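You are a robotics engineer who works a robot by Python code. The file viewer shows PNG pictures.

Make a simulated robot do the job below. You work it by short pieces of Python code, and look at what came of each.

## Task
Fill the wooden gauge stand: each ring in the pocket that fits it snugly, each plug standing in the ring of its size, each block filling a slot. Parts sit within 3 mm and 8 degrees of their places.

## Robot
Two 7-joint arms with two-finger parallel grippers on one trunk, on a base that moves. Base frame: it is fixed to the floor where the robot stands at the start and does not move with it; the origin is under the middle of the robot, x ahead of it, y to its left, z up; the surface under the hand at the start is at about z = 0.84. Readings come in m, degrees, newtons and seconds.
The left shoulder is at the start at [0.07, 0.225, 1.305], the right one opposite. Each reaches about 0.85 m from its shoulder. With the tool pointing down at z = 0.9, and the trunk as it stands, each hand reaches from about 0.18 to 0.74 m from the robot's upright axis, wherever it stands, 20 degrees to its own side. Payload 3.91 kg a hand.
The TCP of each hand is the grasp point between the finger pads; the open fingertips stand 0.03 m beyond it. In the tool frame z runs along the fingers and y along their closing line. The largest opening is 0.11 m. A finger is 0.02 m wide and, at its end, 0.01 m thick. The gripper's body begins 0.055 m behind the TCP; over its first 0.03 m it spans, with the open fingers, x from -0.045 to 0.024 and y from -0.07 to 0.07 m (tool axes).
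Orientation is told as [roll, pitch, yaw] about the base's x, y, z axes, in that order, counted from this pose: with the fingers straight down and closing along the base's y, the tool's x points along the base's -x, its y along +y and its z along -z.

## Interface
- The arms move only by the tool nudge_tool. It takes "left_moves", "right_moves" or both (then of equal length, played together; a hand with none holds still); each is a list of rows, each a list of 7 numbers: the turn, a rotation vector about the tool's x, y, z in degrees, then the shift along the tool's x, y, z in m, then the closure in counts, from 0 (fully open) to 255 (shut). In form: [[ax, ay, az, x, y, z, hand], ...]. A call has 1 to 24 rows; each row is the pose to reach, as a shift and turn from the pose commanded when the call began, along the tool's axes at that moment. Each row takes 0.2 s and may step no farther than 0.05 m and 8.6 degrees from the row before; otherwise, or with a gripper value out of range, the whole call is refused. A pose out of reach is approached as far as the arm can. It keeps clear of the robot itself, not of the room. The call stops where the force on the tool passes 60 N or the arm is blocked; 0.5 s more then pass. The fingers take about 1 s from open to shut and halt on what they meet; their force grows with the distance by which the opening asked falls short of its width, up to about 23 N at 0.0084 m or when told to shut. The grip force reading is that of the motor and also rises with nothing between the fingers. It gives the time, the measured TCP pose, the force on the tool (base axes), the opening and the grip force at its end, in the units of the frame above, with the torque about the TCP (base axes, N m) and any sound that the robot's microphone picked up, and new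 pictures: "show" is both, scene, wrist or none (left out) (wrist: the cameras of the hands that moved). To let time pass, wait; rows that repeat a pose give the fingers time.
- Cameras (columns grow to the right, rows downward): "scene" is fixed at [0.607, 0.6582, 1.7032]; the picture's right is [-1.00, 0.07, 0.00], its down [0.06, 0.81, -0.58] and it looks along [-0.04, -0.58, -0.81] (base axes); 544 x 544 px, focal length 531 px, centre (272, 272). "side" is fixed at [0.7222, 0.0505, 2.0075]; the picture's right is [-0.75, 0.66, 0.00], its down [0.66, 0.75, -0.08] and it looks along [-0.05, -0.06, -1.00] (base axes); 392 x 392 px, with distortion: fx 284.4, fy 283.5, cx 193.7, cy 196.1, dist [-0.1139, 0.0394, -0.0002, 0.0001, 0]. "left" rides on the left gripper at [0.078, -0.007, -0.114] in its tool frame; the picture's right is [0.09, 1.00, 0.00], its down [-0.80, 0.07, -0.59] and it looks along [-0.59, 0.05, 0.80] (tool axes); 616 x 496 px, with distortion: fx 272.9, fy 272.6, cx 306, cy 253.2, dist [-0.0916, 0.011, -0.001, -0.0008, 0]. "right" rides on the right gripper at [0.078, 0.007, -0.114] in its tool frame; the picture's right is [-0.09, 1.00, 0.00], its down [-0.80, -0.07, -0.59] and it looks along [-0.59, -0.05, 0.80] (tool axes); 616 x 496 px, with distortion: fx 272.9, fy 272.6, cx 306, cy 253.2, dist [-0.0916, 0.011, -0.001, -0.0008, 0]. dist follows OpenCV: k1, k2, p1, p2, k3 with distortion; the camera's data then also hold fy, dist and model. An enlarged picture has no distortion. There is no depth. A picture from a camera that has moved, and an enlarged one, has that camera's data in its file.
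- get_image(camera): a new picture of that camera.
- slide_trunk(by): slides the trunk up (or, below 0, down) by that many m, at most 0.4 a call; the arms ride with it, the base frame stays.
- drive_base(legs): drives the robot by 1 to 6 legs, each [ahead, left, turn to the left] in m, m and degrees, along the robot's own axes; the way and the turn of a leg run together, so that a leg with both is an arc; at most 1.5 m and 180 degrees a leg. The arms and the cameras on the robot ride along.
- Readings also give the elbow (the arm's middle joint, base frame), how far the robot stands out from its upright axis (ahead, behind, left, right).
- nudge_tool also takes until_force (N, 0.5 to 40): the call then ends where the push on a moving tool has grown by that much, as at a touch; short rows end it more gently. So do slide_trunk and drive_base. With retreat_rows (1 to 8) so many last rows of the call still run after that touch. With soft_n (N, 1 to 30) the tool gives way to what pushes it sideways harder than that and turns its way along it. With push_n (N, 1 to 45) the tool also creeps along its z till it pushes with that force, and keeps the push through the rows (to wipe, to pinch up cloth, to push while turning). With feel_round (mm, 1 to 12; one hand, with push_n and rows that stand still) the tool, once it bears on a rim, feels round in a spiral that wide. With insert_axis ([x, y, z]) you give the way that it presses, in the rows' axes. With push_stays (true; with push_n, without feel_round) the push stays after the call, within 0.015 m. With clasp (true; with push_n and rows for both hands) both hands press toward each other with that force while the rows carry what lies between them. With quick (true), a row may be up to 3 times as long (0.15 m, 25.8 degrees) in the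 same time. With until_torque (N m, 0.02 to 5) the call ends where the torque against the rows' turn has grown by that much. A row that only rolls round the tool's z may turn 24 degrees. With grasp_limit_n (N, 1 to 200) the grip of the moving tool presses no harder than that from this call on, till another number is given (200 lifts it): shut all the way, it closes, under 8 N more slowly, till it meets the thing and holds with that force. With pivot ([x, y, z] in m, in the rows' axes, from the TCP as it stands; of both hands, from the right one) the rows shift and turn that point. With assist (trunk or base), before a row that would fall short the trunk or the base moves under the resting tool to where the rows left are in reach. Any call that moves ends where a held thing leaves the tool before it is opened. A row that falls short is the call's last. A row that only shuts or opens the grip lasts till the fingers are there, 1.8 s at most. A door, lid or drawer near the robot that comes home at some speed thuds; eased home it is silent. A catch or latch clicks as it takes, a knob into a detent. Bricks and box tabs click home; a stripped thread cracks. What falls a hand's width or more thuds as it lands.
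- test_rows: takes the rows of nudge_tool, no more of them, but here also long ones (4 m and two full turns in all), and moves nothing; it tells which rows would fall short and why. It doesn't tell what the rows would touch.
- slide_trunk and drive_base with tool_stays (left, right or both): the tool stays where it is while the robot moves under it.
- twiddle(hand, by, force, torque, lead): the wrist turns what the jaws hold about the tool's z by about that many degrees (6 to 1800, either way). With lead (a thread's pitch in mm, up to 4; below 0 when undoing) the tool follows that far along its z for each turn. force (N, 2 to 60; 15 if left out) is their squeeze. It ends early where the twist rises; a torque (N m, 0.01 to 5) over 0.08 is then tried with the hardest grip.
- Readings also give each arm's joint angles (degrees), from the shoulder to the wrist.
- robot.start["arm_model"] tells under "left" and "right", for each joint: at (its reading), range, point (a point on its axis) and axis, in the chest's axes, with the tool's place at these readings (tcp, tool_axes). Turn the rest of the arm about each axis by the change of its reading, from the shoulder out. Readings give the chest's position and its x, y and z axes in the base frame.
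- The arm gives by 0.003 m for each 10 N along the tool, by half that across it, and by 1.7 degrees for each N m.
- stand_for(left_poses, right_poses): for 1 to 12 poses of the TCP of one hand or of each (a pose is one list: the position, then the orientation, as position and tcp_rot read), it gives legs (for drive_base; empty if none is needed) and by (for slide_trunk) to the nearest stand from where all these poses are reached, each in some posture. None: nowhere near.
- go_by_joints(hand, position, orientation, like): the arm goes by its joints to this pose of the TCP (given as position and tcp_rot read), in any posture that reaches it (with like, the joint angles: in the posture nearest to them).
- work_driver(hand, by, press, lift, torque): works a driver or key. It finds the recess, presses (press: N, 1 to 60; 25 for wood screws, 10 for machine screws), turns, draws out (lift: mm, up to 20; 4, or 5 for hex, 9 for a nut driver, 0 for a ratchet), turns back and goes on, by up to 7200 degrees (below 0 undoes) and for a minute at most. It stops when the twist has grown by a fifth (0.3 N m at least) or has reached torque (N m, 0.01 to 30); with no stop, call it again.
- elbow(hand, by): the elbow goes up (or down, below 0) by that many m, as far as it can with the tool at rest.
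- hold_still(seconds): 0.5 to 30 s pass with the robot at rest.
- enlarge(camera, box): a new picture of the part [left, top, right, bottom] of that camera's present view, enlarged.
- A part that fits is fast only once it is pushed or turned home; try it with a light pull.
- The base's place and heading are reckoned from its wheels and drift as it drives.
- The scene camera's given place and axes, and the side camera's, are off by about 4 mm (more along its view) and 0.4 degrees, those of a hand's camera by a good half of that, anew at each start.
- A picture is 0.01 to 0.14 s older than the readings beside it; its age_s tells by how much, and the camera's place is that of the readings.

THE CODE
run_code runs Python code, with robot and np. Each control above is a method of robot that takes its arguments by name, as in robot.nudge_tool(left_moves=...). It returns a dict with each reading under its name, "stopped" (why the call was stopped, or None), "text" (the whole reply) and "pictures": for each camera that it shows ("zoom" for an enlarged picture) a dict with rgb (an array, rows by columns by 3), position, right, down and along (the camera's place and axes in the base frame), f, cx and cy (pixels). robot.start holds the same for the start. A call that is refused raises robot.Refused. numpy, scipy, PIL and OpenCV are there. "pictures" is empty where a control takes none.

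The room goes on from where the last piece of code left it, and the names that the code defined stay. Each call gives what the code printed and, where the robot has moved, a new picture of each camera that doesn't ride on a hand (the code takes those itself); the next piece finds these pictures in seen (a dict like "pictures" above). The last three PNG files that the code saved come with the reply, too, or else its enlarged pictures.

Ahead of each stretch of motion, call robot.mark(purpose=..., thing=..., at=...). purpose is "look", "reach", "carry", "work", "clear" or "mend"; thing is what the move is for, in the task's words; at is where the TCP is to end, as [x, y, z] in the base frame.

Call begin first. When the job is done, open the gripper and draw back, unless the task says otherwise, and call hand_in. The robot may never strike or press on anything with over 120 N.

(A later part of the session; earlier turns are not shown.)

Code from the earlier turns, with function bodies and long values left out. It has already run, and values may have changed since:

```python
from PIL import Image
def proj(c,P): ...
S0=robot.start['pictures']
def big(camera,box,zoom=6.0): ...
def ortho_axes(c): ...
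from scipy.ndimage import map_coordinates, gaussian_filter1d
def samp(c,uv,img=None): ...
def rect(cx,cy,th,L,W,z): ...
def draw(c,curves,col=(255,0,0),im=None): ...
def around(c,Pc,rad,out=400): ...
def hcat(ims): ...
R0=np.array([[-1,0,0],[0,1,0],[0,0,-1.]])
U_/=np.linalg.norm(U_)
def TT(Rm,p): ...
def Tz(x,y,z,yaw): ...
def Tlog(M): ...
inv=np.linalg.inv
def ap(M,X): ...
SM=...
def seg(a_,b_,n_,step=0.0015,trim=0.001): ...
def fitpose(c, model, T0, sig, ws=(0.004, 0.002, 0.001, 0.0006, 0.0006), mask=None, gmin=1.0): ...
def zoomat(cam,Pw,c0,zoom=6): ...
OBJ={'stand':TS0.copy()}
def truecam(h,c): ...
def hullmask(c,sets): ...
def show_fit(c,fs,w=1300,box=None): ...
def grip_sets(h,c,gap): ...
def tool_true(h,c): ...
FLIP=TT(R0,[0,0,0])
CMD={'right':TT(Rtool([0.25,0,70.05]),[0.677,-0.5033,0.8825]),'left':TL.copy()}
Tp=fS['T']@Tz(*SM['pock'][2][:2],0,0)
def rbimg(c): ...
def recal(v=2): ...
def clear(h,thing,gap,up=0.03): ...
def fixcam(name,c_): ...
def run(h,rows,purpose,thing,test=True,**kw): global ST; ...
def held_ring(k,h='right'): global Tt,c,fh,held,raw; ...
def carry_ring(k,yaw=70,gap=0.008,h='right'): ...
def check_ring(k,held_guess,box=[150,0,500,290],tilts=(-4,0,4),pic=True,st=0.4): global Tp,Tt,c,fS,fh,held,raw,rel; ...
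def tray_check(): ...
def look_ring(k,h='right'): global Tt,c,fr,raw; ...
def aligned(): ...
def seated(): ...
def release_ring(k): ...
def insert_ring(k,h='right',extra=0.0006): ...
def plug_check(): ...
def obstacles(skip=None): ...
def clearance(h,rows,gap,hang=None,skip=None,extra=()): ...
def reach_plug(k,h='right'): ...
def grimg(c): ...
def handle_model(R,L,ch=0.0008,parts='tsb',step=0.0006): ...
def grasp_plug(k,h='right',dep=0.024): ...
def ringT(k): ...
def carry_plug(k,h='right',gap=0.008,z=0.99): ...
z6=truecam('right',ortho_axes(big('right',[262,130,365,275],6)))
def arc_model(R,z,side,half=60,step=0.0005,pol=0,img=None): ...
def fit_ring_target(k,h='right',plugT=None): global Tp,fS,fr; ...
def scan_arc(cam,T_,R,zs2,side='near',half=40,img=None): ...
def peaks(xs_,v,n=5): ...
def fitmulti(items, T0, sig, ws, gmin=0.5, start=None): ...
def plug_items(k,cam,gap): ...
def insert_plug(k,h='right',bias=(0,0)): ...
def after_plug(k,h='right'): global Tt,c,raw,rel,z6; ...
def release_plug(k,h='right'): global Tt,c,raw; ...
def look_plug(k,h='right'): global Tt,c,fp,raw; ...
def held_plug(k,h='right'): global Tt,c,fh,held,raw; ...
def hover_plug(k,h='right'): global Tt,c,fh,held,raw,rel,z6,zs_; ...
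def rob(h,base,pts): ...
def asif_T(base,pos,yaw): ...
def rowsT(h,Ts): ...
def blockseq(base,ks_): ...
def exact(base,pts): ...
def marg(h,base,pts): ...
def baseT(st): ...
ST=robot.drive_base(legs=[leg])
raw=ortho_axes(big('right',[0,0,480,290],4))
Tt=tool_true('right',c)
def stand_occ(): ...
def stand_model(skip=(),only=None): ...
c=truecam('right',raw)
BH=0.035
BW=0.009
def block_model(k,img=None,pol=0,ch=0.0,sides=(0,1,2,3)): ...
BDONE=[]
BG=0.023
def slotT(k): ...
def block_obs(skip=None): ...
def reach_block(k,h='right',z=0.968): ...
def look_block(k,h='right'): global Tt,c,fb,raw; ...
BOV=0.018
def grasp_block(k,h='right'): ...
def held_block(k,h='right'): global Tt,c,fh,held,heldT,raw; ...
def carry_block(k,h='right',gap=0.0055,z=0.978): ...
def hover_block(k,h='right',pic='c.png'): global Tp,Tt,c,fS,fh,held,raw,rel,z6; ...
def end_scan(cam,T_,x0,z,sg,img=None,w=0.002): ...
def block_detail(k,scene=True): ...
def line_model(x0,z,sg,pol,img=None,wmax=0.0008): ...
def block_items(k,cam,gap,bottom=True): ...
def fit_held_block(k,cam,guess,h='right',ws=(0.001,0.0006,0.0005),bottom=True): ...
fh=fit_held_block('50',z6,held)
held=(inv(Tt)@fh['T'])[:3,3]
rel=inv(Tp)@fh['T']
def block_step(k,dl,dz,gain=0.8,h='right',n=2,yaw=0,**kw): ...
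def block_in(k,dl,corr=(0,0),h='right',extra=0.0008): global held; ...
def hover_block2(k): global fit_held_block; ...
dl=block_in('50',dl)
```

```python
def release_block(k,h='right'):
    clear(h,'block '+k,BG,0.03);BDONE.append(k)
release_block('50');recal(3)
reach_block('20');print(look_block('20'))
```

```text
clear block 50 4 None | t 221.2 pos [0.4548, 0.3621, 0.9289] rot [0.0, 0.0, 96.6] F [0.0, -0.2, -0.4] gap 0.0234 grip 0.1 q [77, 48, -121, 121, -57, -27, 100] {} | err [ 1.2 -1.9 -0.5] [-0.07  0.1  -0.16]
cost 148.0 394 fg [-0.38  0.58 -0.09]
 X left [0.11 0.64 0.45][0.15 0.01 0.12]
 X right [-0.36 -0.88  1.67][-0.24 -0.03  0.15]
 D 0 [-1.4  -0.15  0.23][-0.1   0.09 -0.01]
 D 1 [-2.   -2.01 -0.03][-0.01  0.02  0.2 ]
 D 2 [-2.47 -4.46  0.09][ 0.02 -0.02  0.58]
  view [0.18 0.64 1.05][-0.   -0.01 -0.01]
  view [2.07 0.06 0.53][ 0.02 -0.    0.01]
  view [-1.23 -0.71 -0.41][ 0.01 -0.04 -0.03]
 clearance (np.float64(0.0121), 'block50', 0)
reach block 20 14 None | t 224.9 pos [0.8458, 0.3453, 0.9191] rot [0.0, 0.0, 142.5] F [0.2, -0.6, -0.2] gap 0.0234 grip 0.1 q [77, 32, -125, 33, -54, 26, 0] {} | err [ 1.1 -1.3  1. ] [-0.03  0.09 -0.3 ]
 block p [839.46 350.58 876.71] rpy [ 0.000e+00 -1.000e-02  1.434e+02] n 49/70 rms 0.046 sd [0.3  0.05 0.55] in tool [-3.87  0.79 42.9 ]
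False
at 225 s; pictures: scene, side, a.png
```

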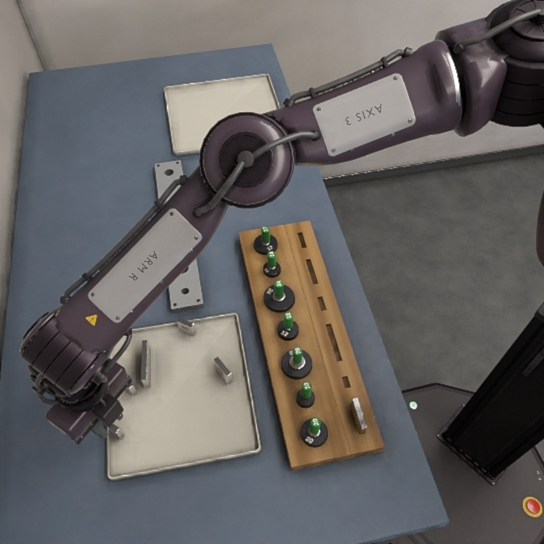

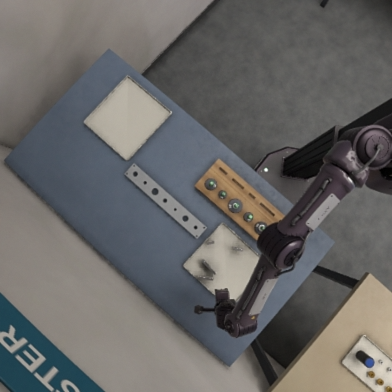

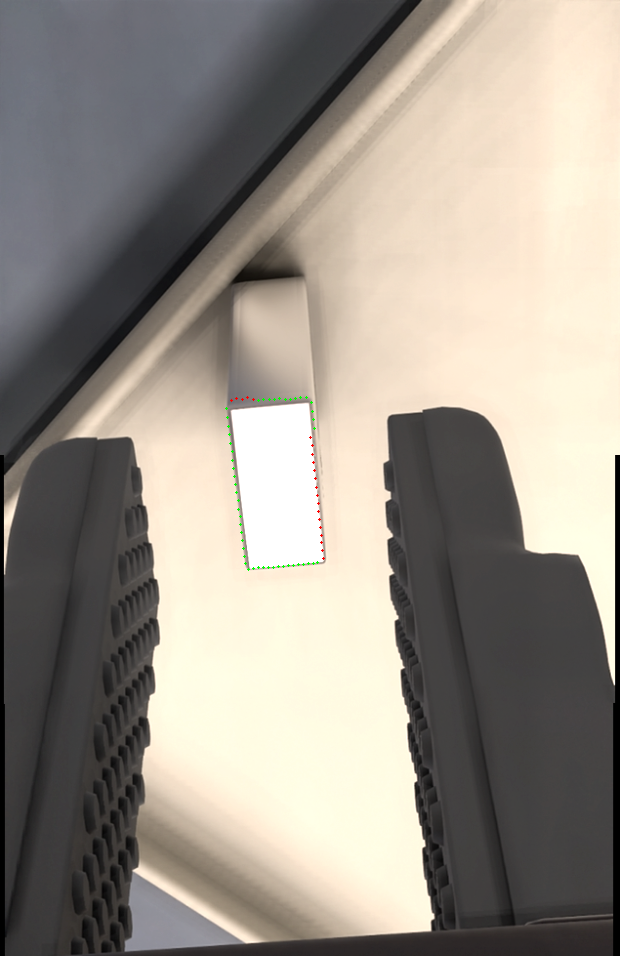

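```python
def held_block(k,h='right'):
    global raw,c,Tt,held,fh
    raw=ortho_axes(big(h,[262,130,365,290],6));c=truecam(h,raw);Tt=tool_true(h,c)
    fh=fitmulti(block_items(k,c,ST[h+'_finger_gap'],False),Tt@TT(R0,[0,0,0.03-BOV]),[.003,.00003,.0008,.03,.1,.03],(0.002,0.001,0.0006,0.0005),gmin=0.3)
    held=(inv(Tt)@fh['T'])[:3,3];print(' held',(held*1000).round(2),fh['parts'],(fh['sd'][:3]*1000).round(2));Image.fromarray(np.clip(show_fit(c,[fh],420)*1.2,0,255).astype(np.uint8)).save('b.png')
grasp_block('20');held_block('20')
assert abs(ST['right_finger_gap']-0.0085)<0.001
OFFP=np.array([0.0012,0,0.0003])
carry_block('20');dl=hover_block('20')
```

```text
reach block 20 5 None | t 226.7 pos [0.8418, 0.3482, 0.8892] rot [0.2, 0.0, 142.9] F [0.5, -0.1, -0.3] gap 0.0081 grip 23.2 q [72, 27, -127, 25, -50, 30, 0] {} | err [ 0.5 -0.3  1.6] [ 0.13  0.04 -0.21]
 held [ 0.51  0.   11.48] [(10, 14, -0.22), (16, 16, -0.02)] [0.4  0.03 0.58]
 clearance (np.float64(0.0175), 'plug10', 10)
carry block 20 17 None | t 230.6 pos [0.461, 0.298, 0.9144] rot [0.0, -0.1, 97.0] F [0.1, 0.3, -1.1] gap 0.0080 grip 22.9 q [71, 63, -121, 124, -51, -32, 84] {} | err [-0.4 -1.  -0. ] [-0.03 -0.08  0.11]
 held [ 0.8  0.  10.9] [(14, 14, 0.02), (16, 16, -0.0), (17, 17, -0.01)] [0.18 0.03 0.3 ]
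 stand p [522.59 181.48 861.58] rpy [1.600e-01 5.000e-02 9.743e+01] n 165/174 rms 0.079 sd [0.08 0.04 0.27]
 bottom in slot frame [-1.49 -0.55  6.42] rpy [-0.2  -0.02  0.15] | tool true [459.5 296.7 914.3][-2.000e-01 -9.000e-02  9.763e+01] cmd [460.1 297.7 914.3][-0.000e+00 -1.000e-02  9.749e+01]
at 231 s; pictures: scene, side, b.png, c.png
```

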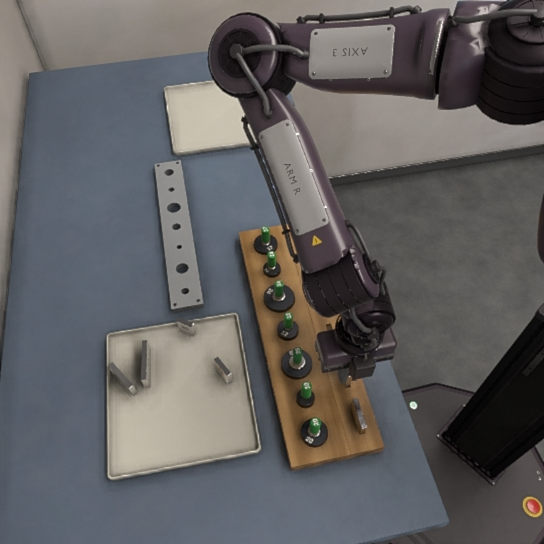

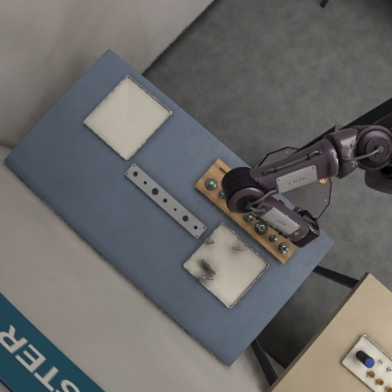

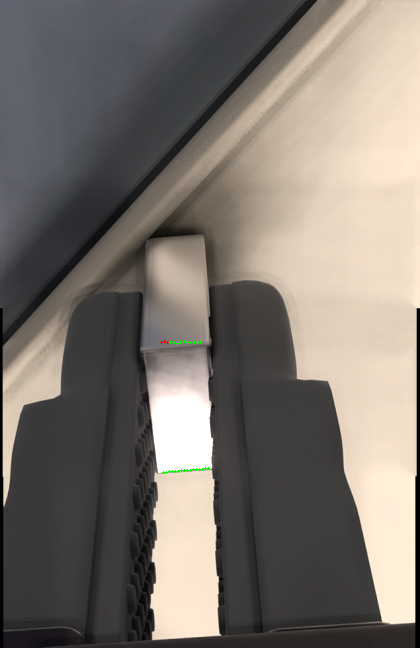

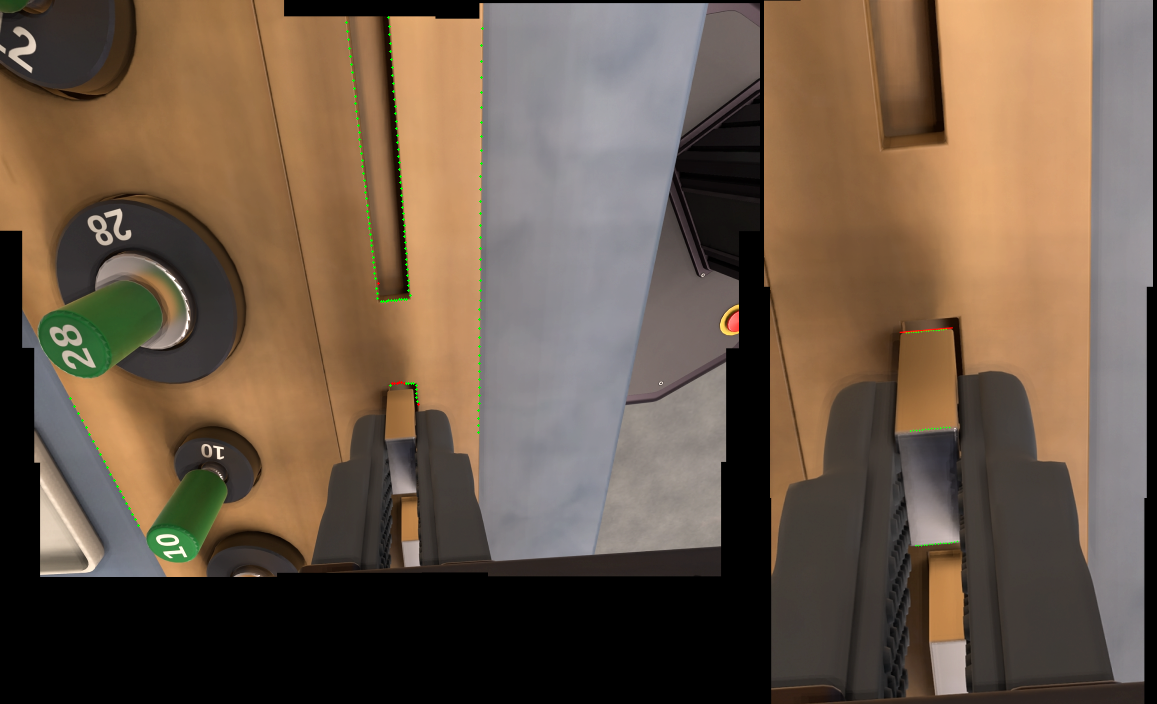

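```python
def fits(k,dl,tol=0.00052):
    yaw=abs(np.arctan2(rel[1,0],rel[0,0]));return abs(dl[0])<tol and abs(dl[1])+yaw*int(k)/2000<tol+0.00008
block_step('20',np.array([-0.001,-0.00045]),dl[2]-0.0022,gain=1);dl=hover_block('20')
if fits('20',dl): dl=block_in('20',dl)
```

```text
carry block 20 2 None | t 232.0 pos [0.4614, 0.3001, 0.9104] rot [0.1, -0.1, 97.0] F [0.0, 0.1, -0.2] gap 0.0080 grip 23.0 q [71, 62, -121, 124, -50, -32, 84] {} | err [0.4 0.3 0.1] [ 0.08 -0.1   0.13]
 held [ 0.81 -0.   10.89] [(13, 14, 0.03), (16, 16, 0.01), (17, 17, -0.01)] [0.19 0.03 0.3 ]
 stand p [523.04 182.03 862.35] rpy [2.100e-01 8.000e-02 9.747e+01] n 157/159 rms 0.084 sd [0.08 0.05 0.27]
 bottom in slot frame [ 0.07 -0.34  1.45] rpy [-0.14 -0.12  0.2 ] | tool true [459.1 298.2 909.3][-0.14 -0.17 97.67] cmd [459.5 298.7 910.1][ 0.000e+00 -1.000e-02  9.749e+01]
carry block 20 4 None | t 233.1 pos [0.4614, 0.2996, 0.9] rot [0.1, -0.1, 97.0] F [-0.7, 0.4, 0.6] gap 0.0080 grip 23.5 q [69, 61, -121, 122, -49, -32, 83] {} | err [-0.6 -0.4  0.1] [ 0.08 -0.05  0.11]
 held [ 0.41  0.   11.58] [(12, 14, 0.06), (16, 16, 0.02)] [0.39 0.03 0.58]
 stand p [521.74 181.08 861.94] rpy [2.100e-01 8.000e-02 9.746e+01] n 148/149 rms 0.077 sd [0.08 0.05 0.27]
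 bottom in slot frame [ 0.59  0.32 -8.93] rpy [-0.12 -0.07  0.17] | tool true [458.5 298.3 899.6][-1.200e-01 -9.000e-02  9.765e+01] cmd [459.5 298.6 899.8][ 1.00e-02 -2.00e-02  9.75e+01]
at 233 s; pictures: scene, side, c.png
```

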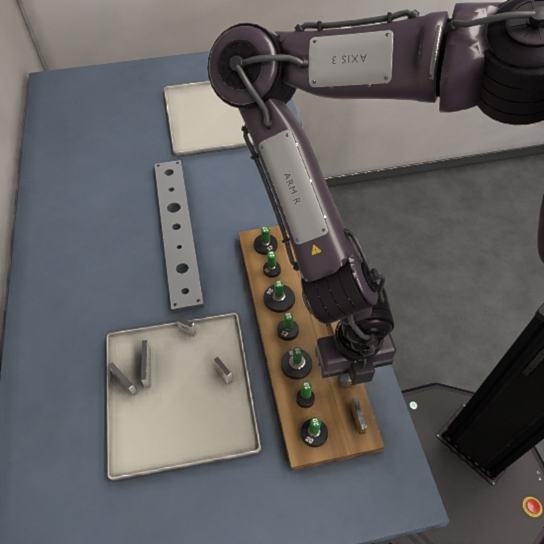

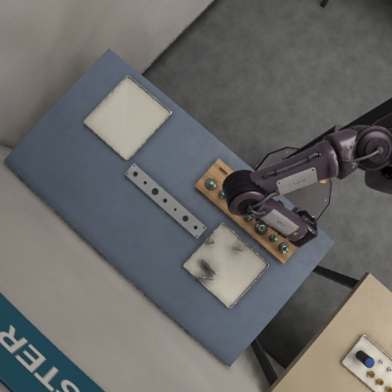

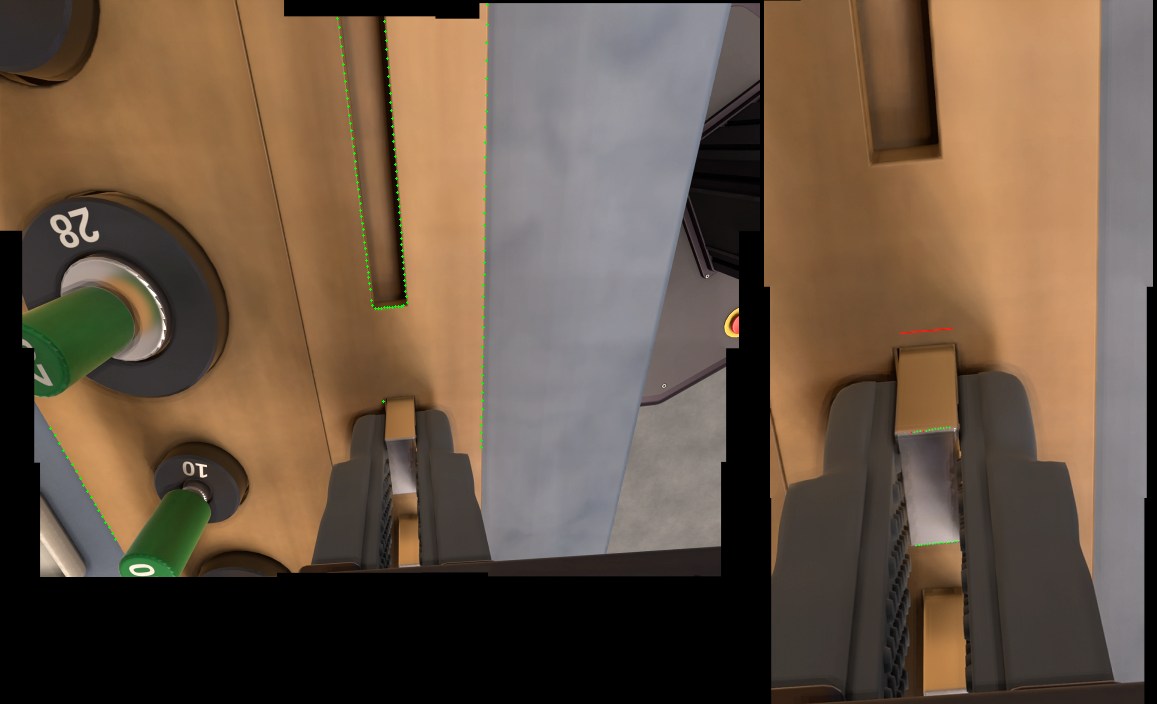

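```python
release_block('20')
reach_block('75');print(look_block('75'))
```

```text
clear block 20 4 None | t 234.8 pos [0.4611, 0.3002, 0.9294] rot [0.2, -0.1, 96.9] F [-0.3, 0.0, 0.2] gap 0.0227 grip 0.1 q [72, 64, -119, 127, -55, -31, 86] {} | err [-0.3 -0.4 -0.1] [ 0.14 -0.06  0.04]
 clearance (np.float64(0.0121), 'block20', 0)
reach block 75 13 None | t 238.5 pos [0.802, 0.2323, 0.9174] rot [0.0, 0.0, 92.1] F [0.7, 0.1, -1.5] gap 0.0227 grip 0.1 q [78, 59, -116, 63, -54, 10, 45] {} | err [ 0.7 -1.3 -0.6] [-0.05  0.04  0.02]
 block p [799.38 235.45 877.25] rpy [ 0.000e+00 -2.000e-02  9.266e+01] n 119/180 rms 0.053 sd [0.09 0.02 0.2 ] in tool [-1.93  1.25 40.89]
False
at 239 s; pictures: scene, side, a.png
```

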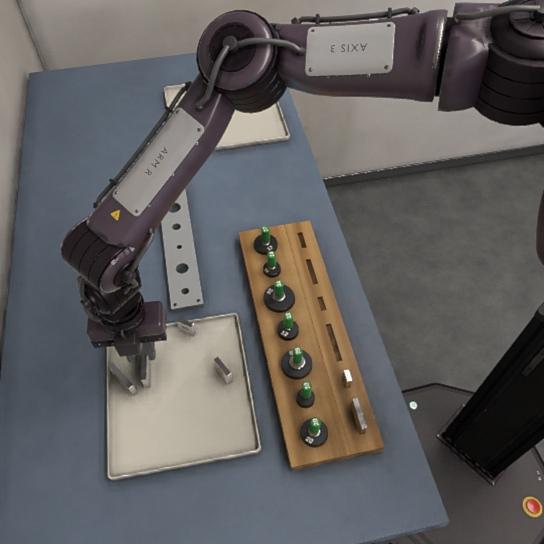

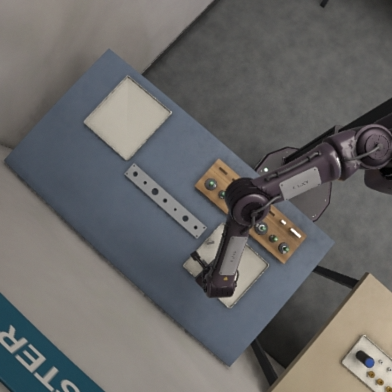

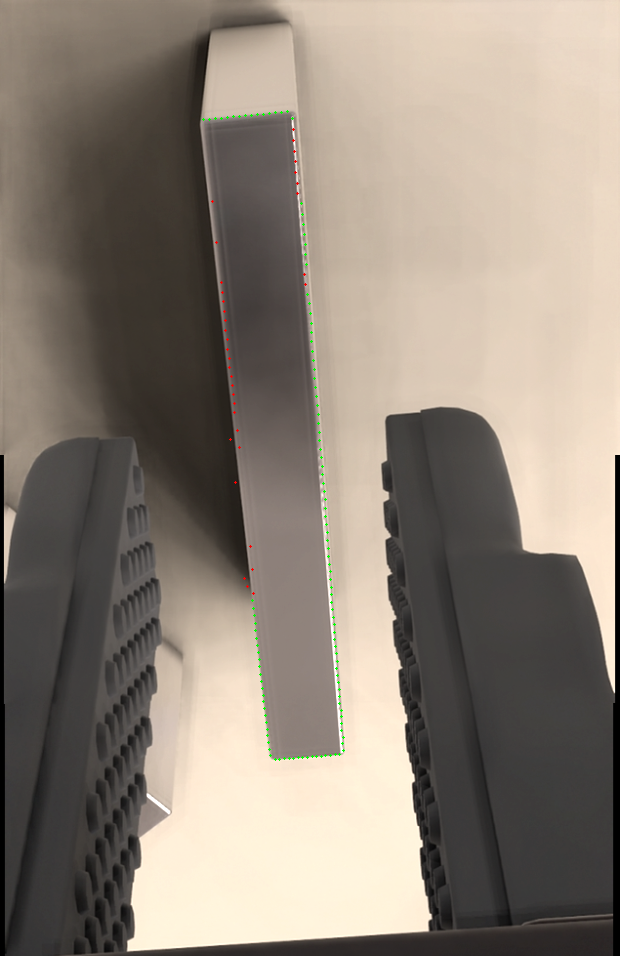

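```python
BOV=0.0168
grasp_block('75');held_block('75')
assert abs(ST['right_finger_gap']-0.0085)<0.001 and all(p[0]>8 for p in fh['parts'])
OFFP=np.array([0.0008,0.0008,0.0])
carry_block('75',z=0.979);dl=hover_block('75')
```

```text
reach block 75 5 None | t 240.3 pos [0.8, 0.2338, 0.8917] rot [0.0, 0.0, 92.1] F [-0.1, 0.4, 0.7] gap 0.0086 grip 23.2 q [74, 56, -115, 59, -51, 10, 45] {} | err [-0.5 -0.2  1.5] [-0.04  0.06  0.03]
 held [ 0.53  0.   13.81] [(17, 17, 0.01), (14, 14, 0.0)] [0.12 0.03 0.19]
 clearance (np.float64(0.0146), 'block60', 2)
carry block 75 15 None | t 243.8 pos [0.4715, 0.2229, 0.9173] rot [0.1, 0.1, 97.1] F [-0.9, -0.7, -2.7] gap 0.0086 grip 23.5 q [67, 81, -121, 128, -44, -32, 65] {} | err [-0.   0.3  1.1] [0.08 0.06 0.16]
 held [ 0.4   0.   14.11] [(16, 17, 0.19), (14, 14, 0.01), (17, 17, -0.01)] [0.07 0.03 0.13]
 stand p [521.66 181.64 862.97] rpy [ 7.000e-02 -3.000e-02  9.737e+01] n 140/166 rms 0.082 sd [0.05 0.03 0.11]
 bottom in slot frame [ 0.94 -0.51  5.13] rpy [0.02 0.14 0.21] | tool true [469.4 221.9 916.2][2.000e-02 7.000e-02 9.769e+01] cmd [469.8 221.8 916.4][1.000e-02 1.000e-02 9.748e+01]
at 244 s; pictures: scene, side, b.png, c.png
```

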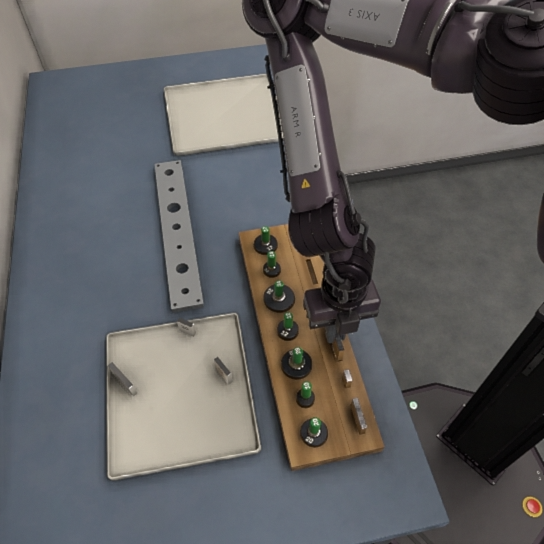

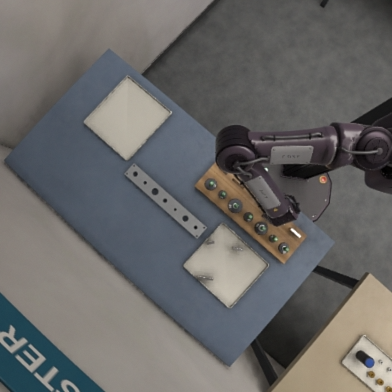

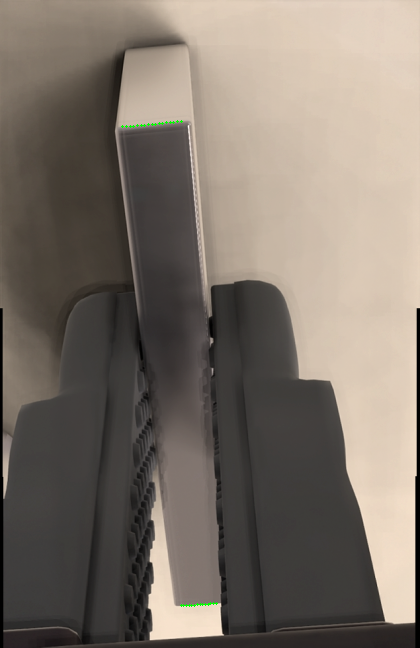

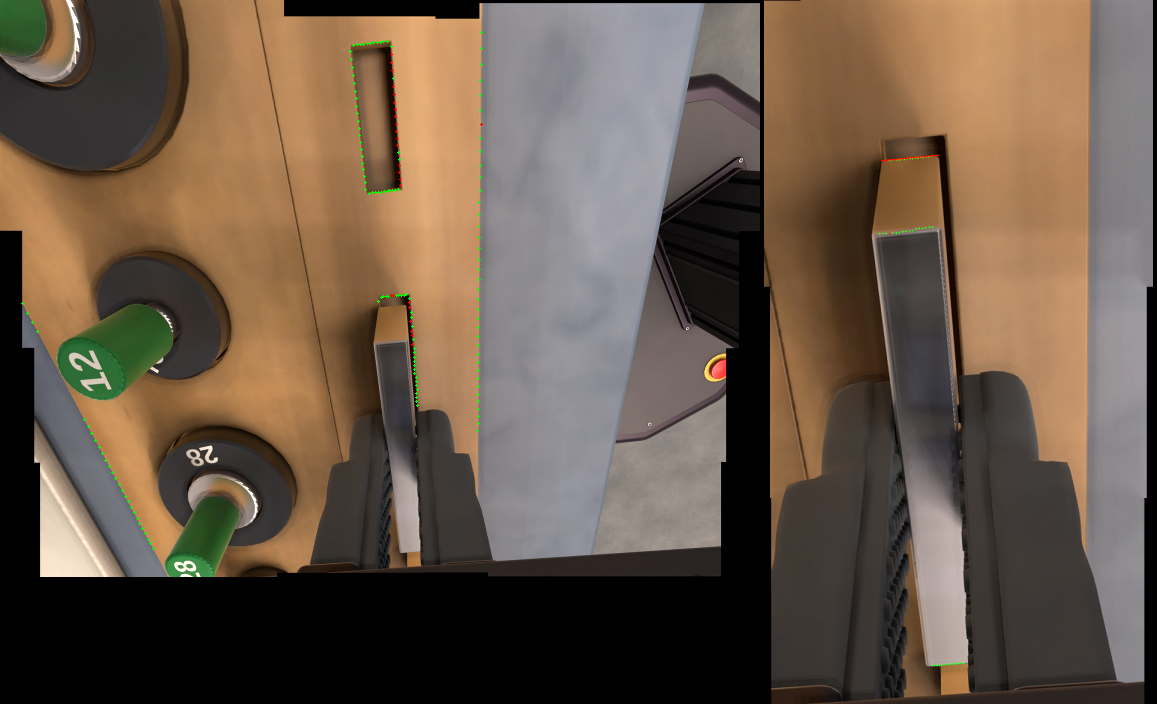

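```python
block_step('75',np.array([0.00065,-0.00035]),dl[2]-0.0022,gain=1);dl=hover_block('75')
if fits('75',dl): dl=block_in('75',dl)
```

```text
carry block 75 2 None | t 244.4 pos [0.4694, 0.2227, 0.9132] rot [0.1, 0.1, 97.2] F [0.7, -0.3, -2.1] gap 0.0086 grip 22.8 q [67, 81, -122, 127, -43, -33, 64] {} | err [-1.2 -0.2 -0.1] [0.05 0.07 0.26]
 held [ 0.39 -0.   14.12] [(12, 17, 0.19), (14, 14, -0.0), (17, 17, -0.01)] [0.06 0.03 0.12]
 stand p [521.64 180.78 862.79] rpy [1.30e-01 5.00e-02 9.74e+01] n 105/123 rms 0.045 sd [0.05 0.03 0.12]
 bottom in slot frame [-0.32  0.25  1.55] rpy [-0.08  0.11  0.3 ] | tool true [468.7 220.5 912.7][-8.000e-02  4.000e-02  9.777e+01] cmd [469.5 221.  913.5][1.000e-02 1.000e-02 9.749e+01]
carry block 75 4 None | t 245.5 pos [0.4696, 0.221, 0.9032] rot [0.1, 0.1, 97.1] F [0.1, 0.3, 0.4] gap 0.0086 grip 22.9 q [65, 80, -122, 126, -41, -33, 63] {} | err [-1.2 -0.9  0.3] [0.06 0.04 0.13]
 held [ 0.08  0.   14.41] [(16, 17, 0.01), (14, 14, -0.01)] [0.15 0.03 0.26]
 stand p [520.93 181.34 862.43] rpy [ 8.000e-02 -1.000e-02  9.732e+01] n 104/119 rms 0.058 sd [0.06 0.03 0.13]
 bottom in slot frame [-0.27  0.17 -8.31] rpy [-0.01  0.05  0.24] | tool true [468.9 220.2 903.1][-1.000e-02  4.000e-02  9.771e+01] cmd [469.3 220.9 903.2][2.000e-02 2.000e-02 9.749e+01]
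at 245 s; pictures: scene, side, c.png
```

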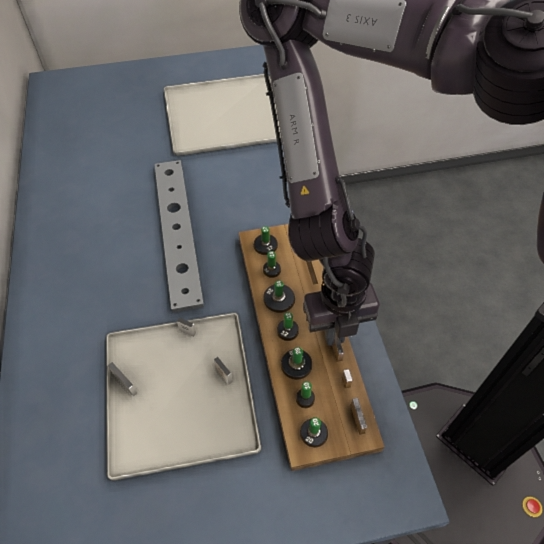

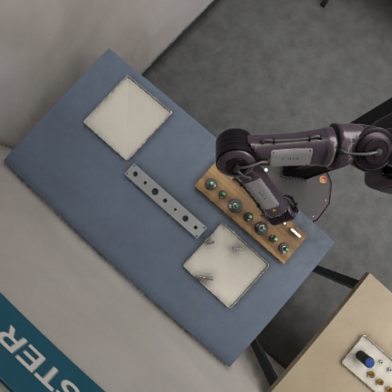

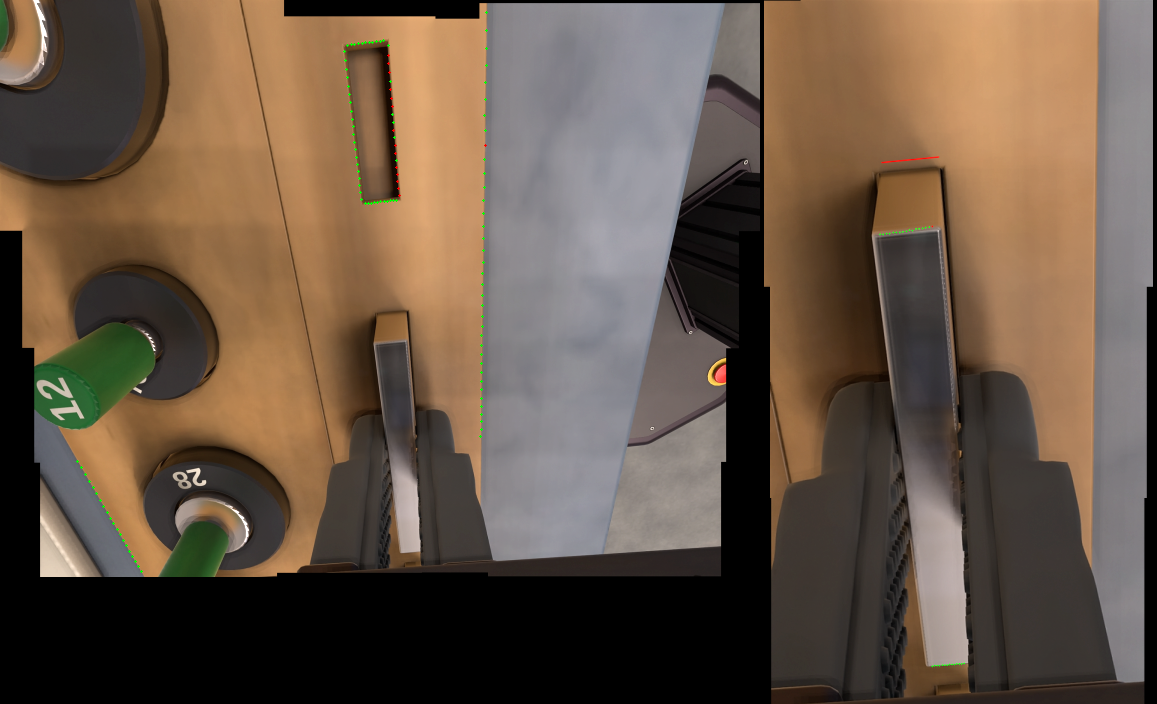

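```python
release_block('75')
reach_block('30');print(look_block('30'))
```

```text
clear block 75 4 None | t 247.8 pos [0.4702, 0.2208, 0.9316] rot [0.2, 0.1, 97.1] F [0.0, 1.0, 0.2] gap 0.0237 grip 0.0 q [68, 84, -119, 130, -47, -32, 65] {} | err [-0.9 -0.9 -2. ] [0.13 0.11 0.18]
 clearance (np.float64(0.013), 'block30', 10)
reach block 30 11 None | t 251.0 pos [0.7326, 0.1625, 0.9175] rot [-0.2, 0.2, 151.0] F [-0.2, -0.8, -0.3] gap 0.0237 grip 0.1 q [77, 77, -114, 83, -52, 0, -14] {} | err [ 0.3 -1.2 -0.7] [-0.18  0.19 -0.24]
 block p [728.79 168.59 875.8 ] rpy [-0.0000e+00  2.0000e-02  1.5125e+02] n 72/90 rms 0.027 sd [0.19 0.03 0.36] in tool [-3.72 -0.23 42.13]
True
at 251 s; pictures: scene, side, a.png
```

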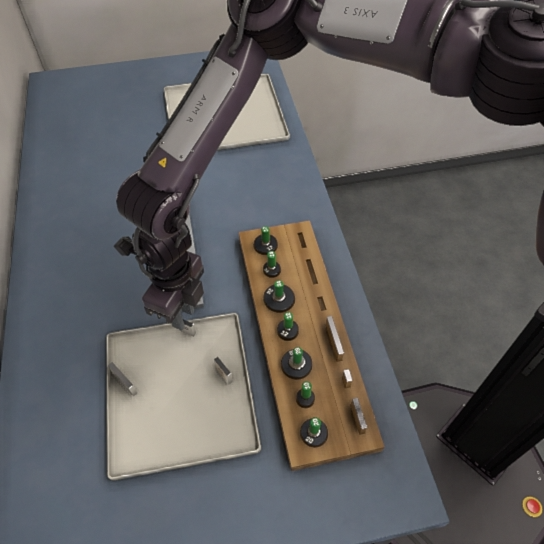

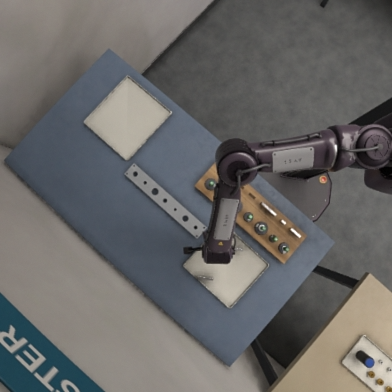

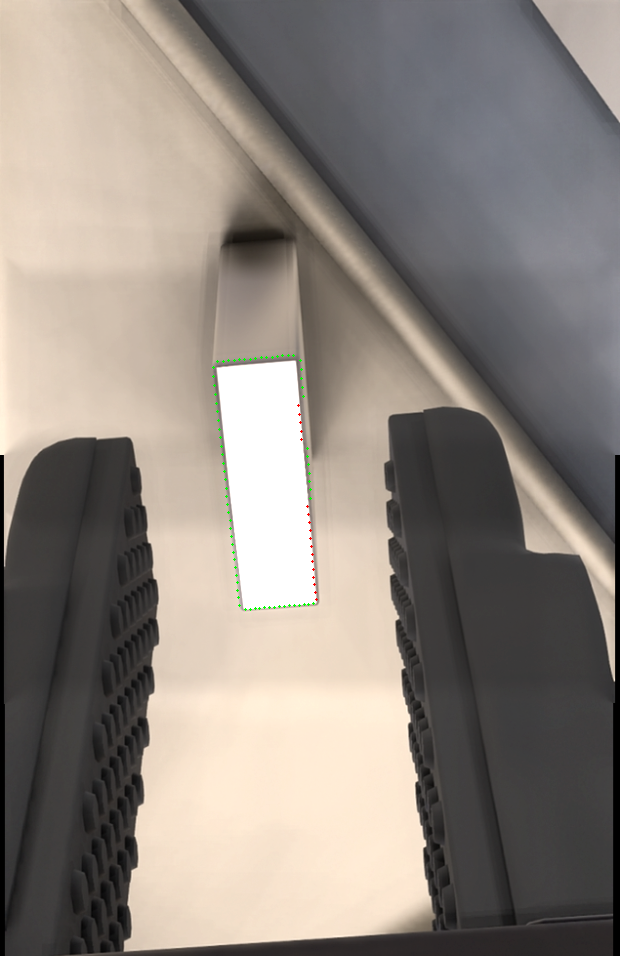

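```python
BOV=0.0172
grasp_block('30');held_block('30')
assert abs(ST['right_finger_gap']-0.0085)<0.001
OFFP=np.array([0.0006,0.0005,0.0])
carry_block('30',z=0.979);dl=hover_block('30')
```

```text
reach block 30 5 None | t 252.8 pos [0.7292, 0.1671, 0.8888] rot [-0.2, 0.1, 151.0] F [0.5, 0.2, 0.2] gap 0.0083 grip 22.9 q [72, 73, -115, 80, -47, 1, -13] {} | err [-0.2  0.4 -0.2] [-0.18  0.07  0.06]
 held [ 0.17 -0.   11.86] [(15, 15, -0.04), (16, 16, -0.02)] [0.24 0.03 0.36]
 clearance (np.float64(0.0182), 'plug24', 9)
carry block 30 16 None | t 256.6 pos [0.4819, 0.1403, 0.9143] rot [0.1, -0.1, 97.1] F [0.8, 0.2, -0.4] gap 0.0084 grip 22.9 q [63, 99, -123, 127, -34, -27, 43] {} | err [ 0.9  0.7 -0.4] [-0.01 -0.11  0.27]
 held [ 0.54 -0.   11.19] [(15, 15, 0.01), (16, 16, 0.0), (17, 17, -0.01)] [0.13 0.03 0.23]
 stand p [521.62 182.22 862.1 ] rpy [ 1.800e-01 -2.000e-02  9.753e+01] n 144/181 rms 0.067 sd [0.08 0.07 0.13]
 bottom in slot frame [ 0.41 -1.76  5.15] rpy [-0.27 -0.01  0.27] | tool true [481.2 139.6 913.3][-2.700e-01 -7.000e-02  9.774e+01] cmd [480.5 139.2 914.3][-0.000e+00 -1.000e-02  9.748e+01]
at 257 s; pictures: scene, side, b.png, c.png
```

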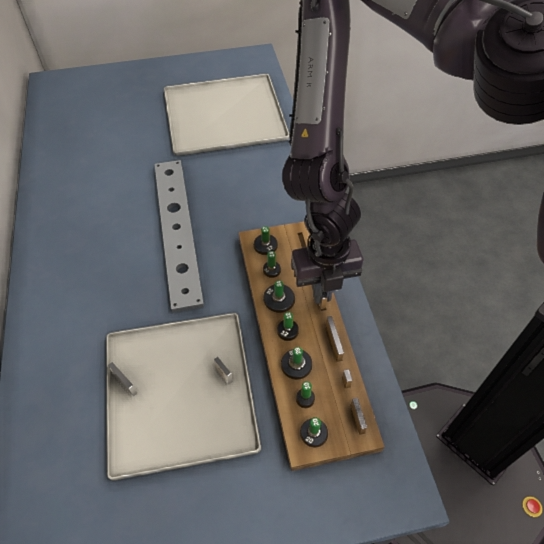

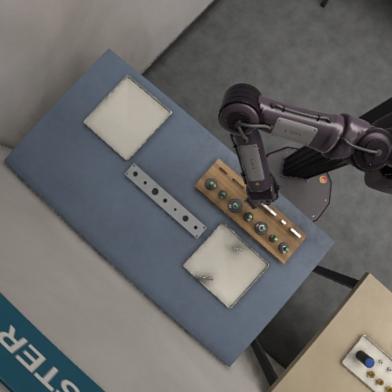

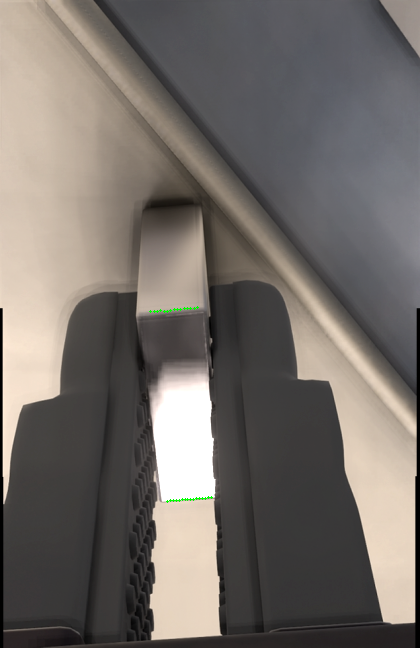

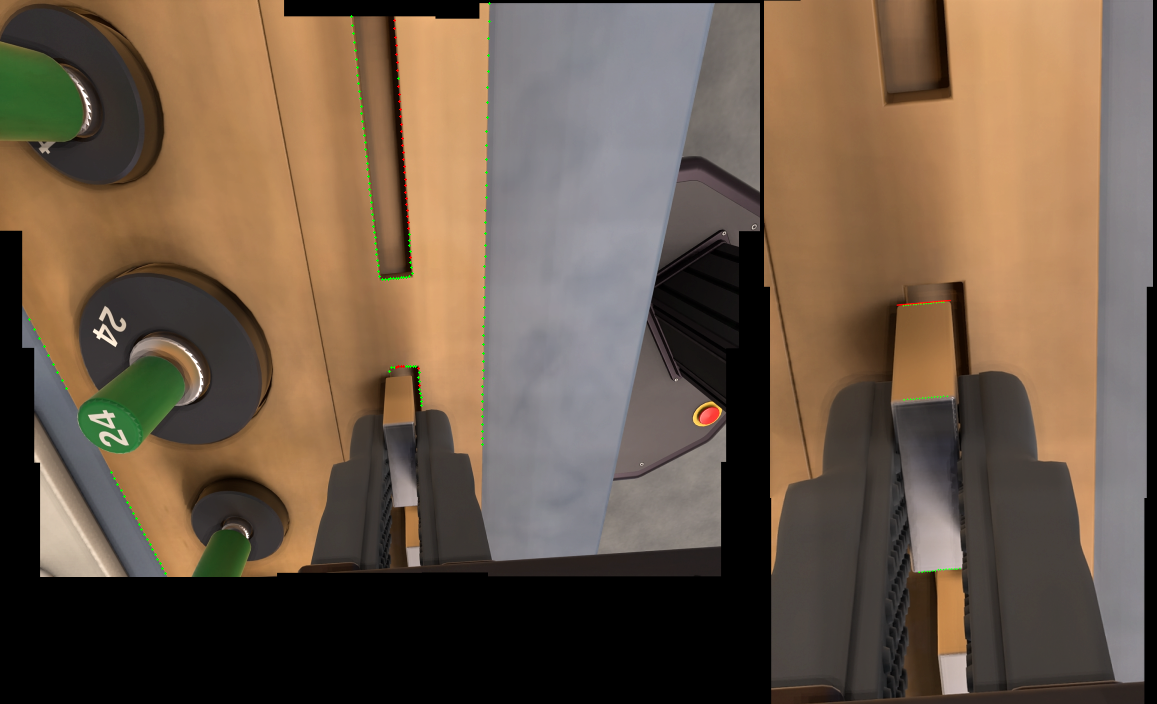

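```python
block_step('30',np.array([0.0001,-0.00125]),dl[2]-0.0022,gain=1);dl=hover_block('30')
if fits('30',dl): dl=block_in('30',dl)
```

```text
carry block 30 2 None | t 257.5 pos [0.4784, 0.1386, 0.9115] rot [0.1, 0.0, 97.1] F [-0.2, -0.3, -1.3] gap 0.0084 grip 22.2 q [61, 98, -122, 126, -32, -27, 43] {} | err [-0.9 -0.8  0.3] [0.06 0.04 0.21]
 held [ 0.59  0.   11.1 ] [(15, 15, 0.02), (16, 16, 0.01), (17, 17, -0.01)] [0.13 0.03 0.22]
 stand p [522.04 181.5  863.35] rpy [ 1.600e-01 -1.000e-02  9.749e+01] n 138/154 rms 0.079 sd [0.1  0.09 0.15]
 bottom in slot frame [-0.54  1.33  2.02] rpy [-0.12  0.15  0.22] | tool true [478.4 138.4 910.1][-1.200e-01  9.000e-02  9.769e+01] cmd [479.2 138.8 911.4][ 0.   -0.   97.49]
at 257 s; pictures: scene, side, c.png
```

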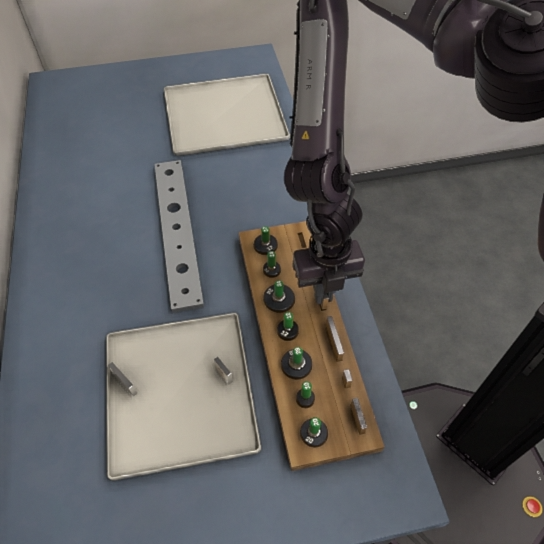

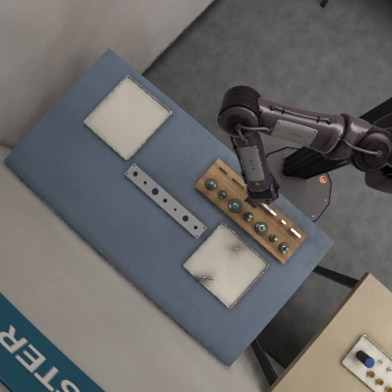

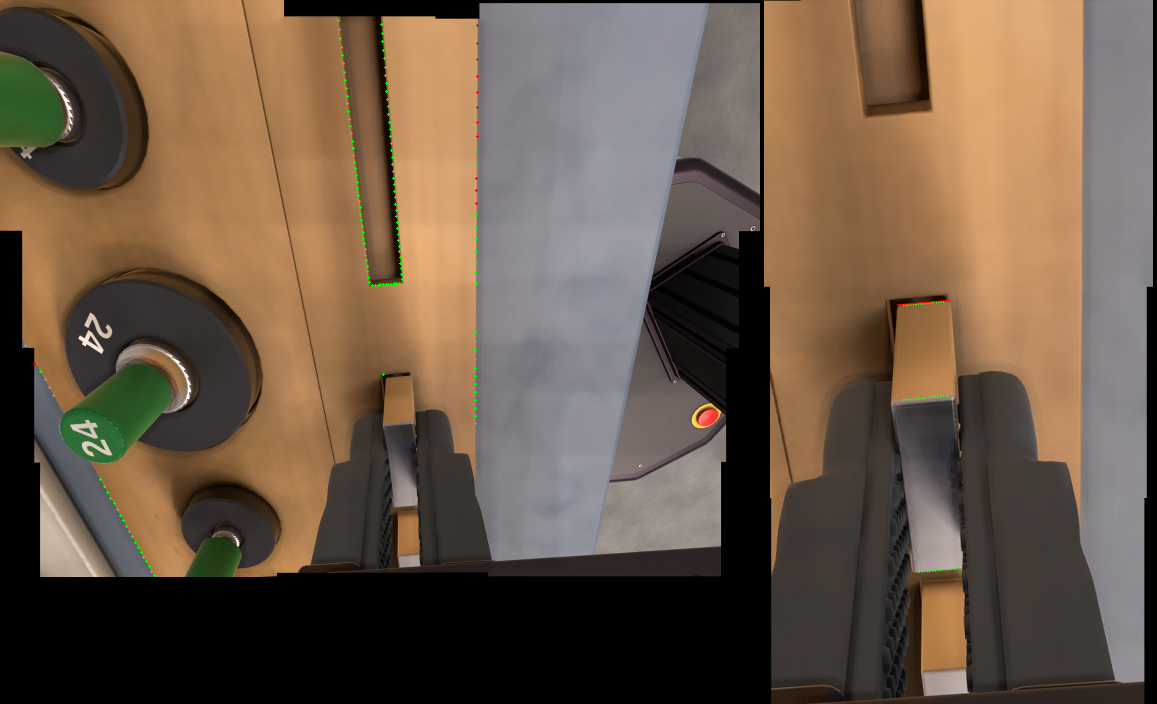

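```python
block_step('30',np.array([-0.0002,0.00055]),0.0005,gain=1,n=1);dl=hover_block('30')
if fits('30',dl): dl=block_in('30',dl)
```

```text
carry block 30 1 None | t 258.0 pos [0.4805, 0.141, 0.9105] rot [0.1, -0.1, 97.1] F [0.9, 0.2, 0.1] gap 0.0084 grip 22.8 q [61, 97, -122, 126, -32, -27, 43] {} | err [ 0.   0.5 -0.6] [ 0.   -0.1   0.22]
 held [ 0.6  -0.   11.06] [(15, 15, 0.02), (16, 16, 0.01), (17, 17, -0.0)] [0.13 0.03 0.21]
 stand p [521.66 181.03 862.14] rpy [1.600e-01 5.000e-02 9.748e+01] n 150/164 rms 0.084 sd [0.08 0.08 0.14]
 bottom in slot frame [ 0.45 -0.01  1.48] rpy [-0.24 -0.07  0.27] | tool true [479.5 139.4 909.5][-0.24 -0.13 97.74] cmd [479.7 139.1 910.8][-0.00e+00 -1.00e-02  9.75e+01]
carry block 30 4 None | t 259.3 pos [0.4787, 0.1412, 0.9017] rot [0.1, 0.0, 97.1] F [-0.1, 1.0, -1.0] gap 0.0084 grip 23.2 q [60, 95, -123, 124, -30, -27, 43] {} | err [-1.1  1.1  1.3] [0.   0.01 0.18]
 held [ 0.28  0.   11.55] [(15, 15, 0.03), (16, 16, 0.03)] [0.28 0.03 0.43]
 stand p [521.55 182.03 863.4 ] rpy [ 0.21  0.1  97.4 ] n 119/139 rms 0.070 sd [0.08 0.08 0.15]
 bottom in slot frame [ 0.9   0.27 -8.4 ] rpy [-0.28 -0.06  0.28] | tool true [479.2 139.5 900.1][-2.800e-01 -8.000e-02  9.775e+01] cmd [479.6 139.2 900.7][ 0.00e+00 -1.00e-02  9.75e+01]
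at 259 s; pictures: scene, side, c.png
```

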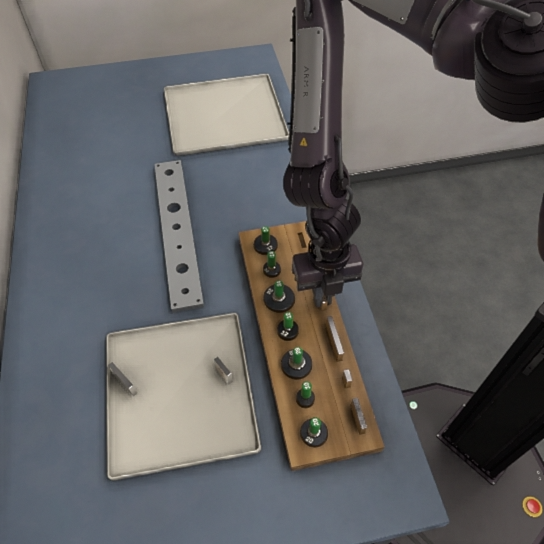

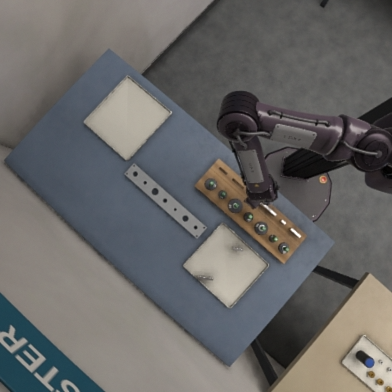

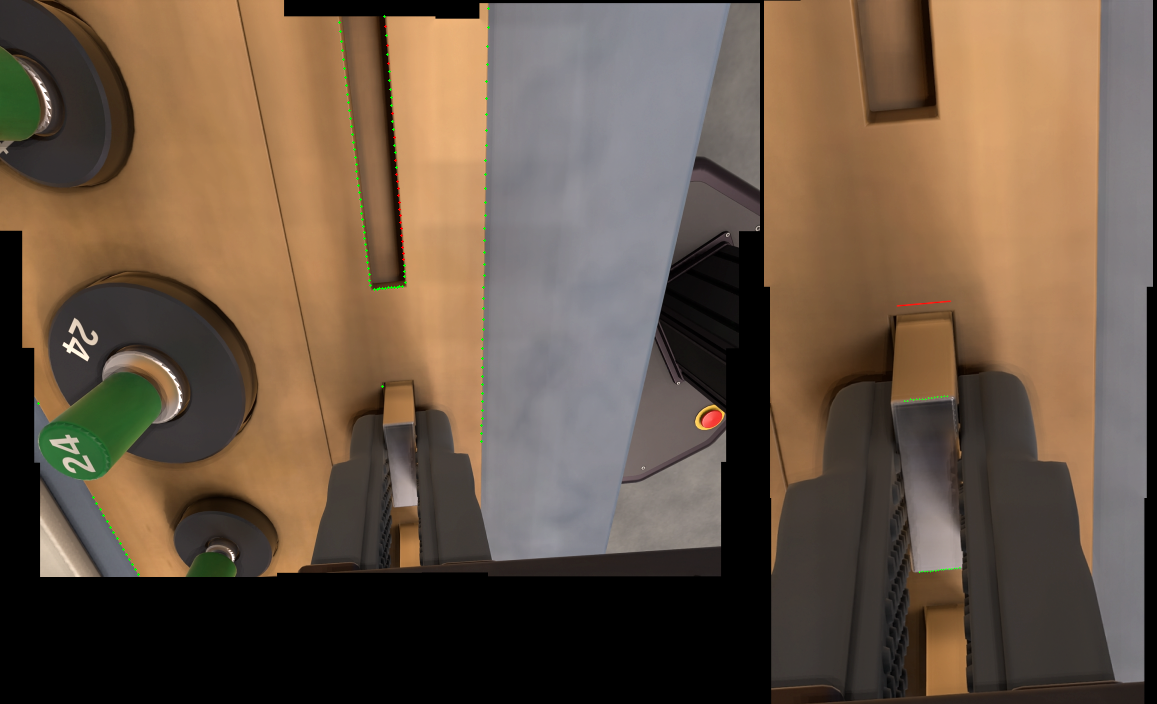

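```python
release_block('30')
reach_block('60');print(look_block('60'))
```

```text
clear block 30 4 None | t 261.9 pos [0.48, 0.1409, 0.9306] rot [0.1, 0.0, 97.1] F [0.9, -0.1, -0.3] gap 0.0235 grip 0.2 q [61, 101, -119, 129, -37, -27, 44] {} | err [-0.4  0.9 -0.3] [0.05 0.01 0.22]
 clearance (np.float64(0.013), 'block60', 12)
reach block 60 13 None | t 265.6 pos [0.8397, 0.2562, 0.9204] rot [0.1, 0.0, 129.9] F [-0.4, 0.5, 0.5] gap 0.0235 grip 0.1 q [71, 48, -102, 43, -61, 10, -2] {} | err [-0.1 -1.9  2. ] [ 0.06  0.02 -0.24]
 block p [835.78 260.86 876.55] rpy [ 0.0000e+00 -3.0000e-02  1.3076e+02] n 111/150 rms 0.064 sd [0.11 0.03 0.23] in tool [-2.38  0.28 43.72]
True
at 266 s; pictures: scene, side, a.png
```

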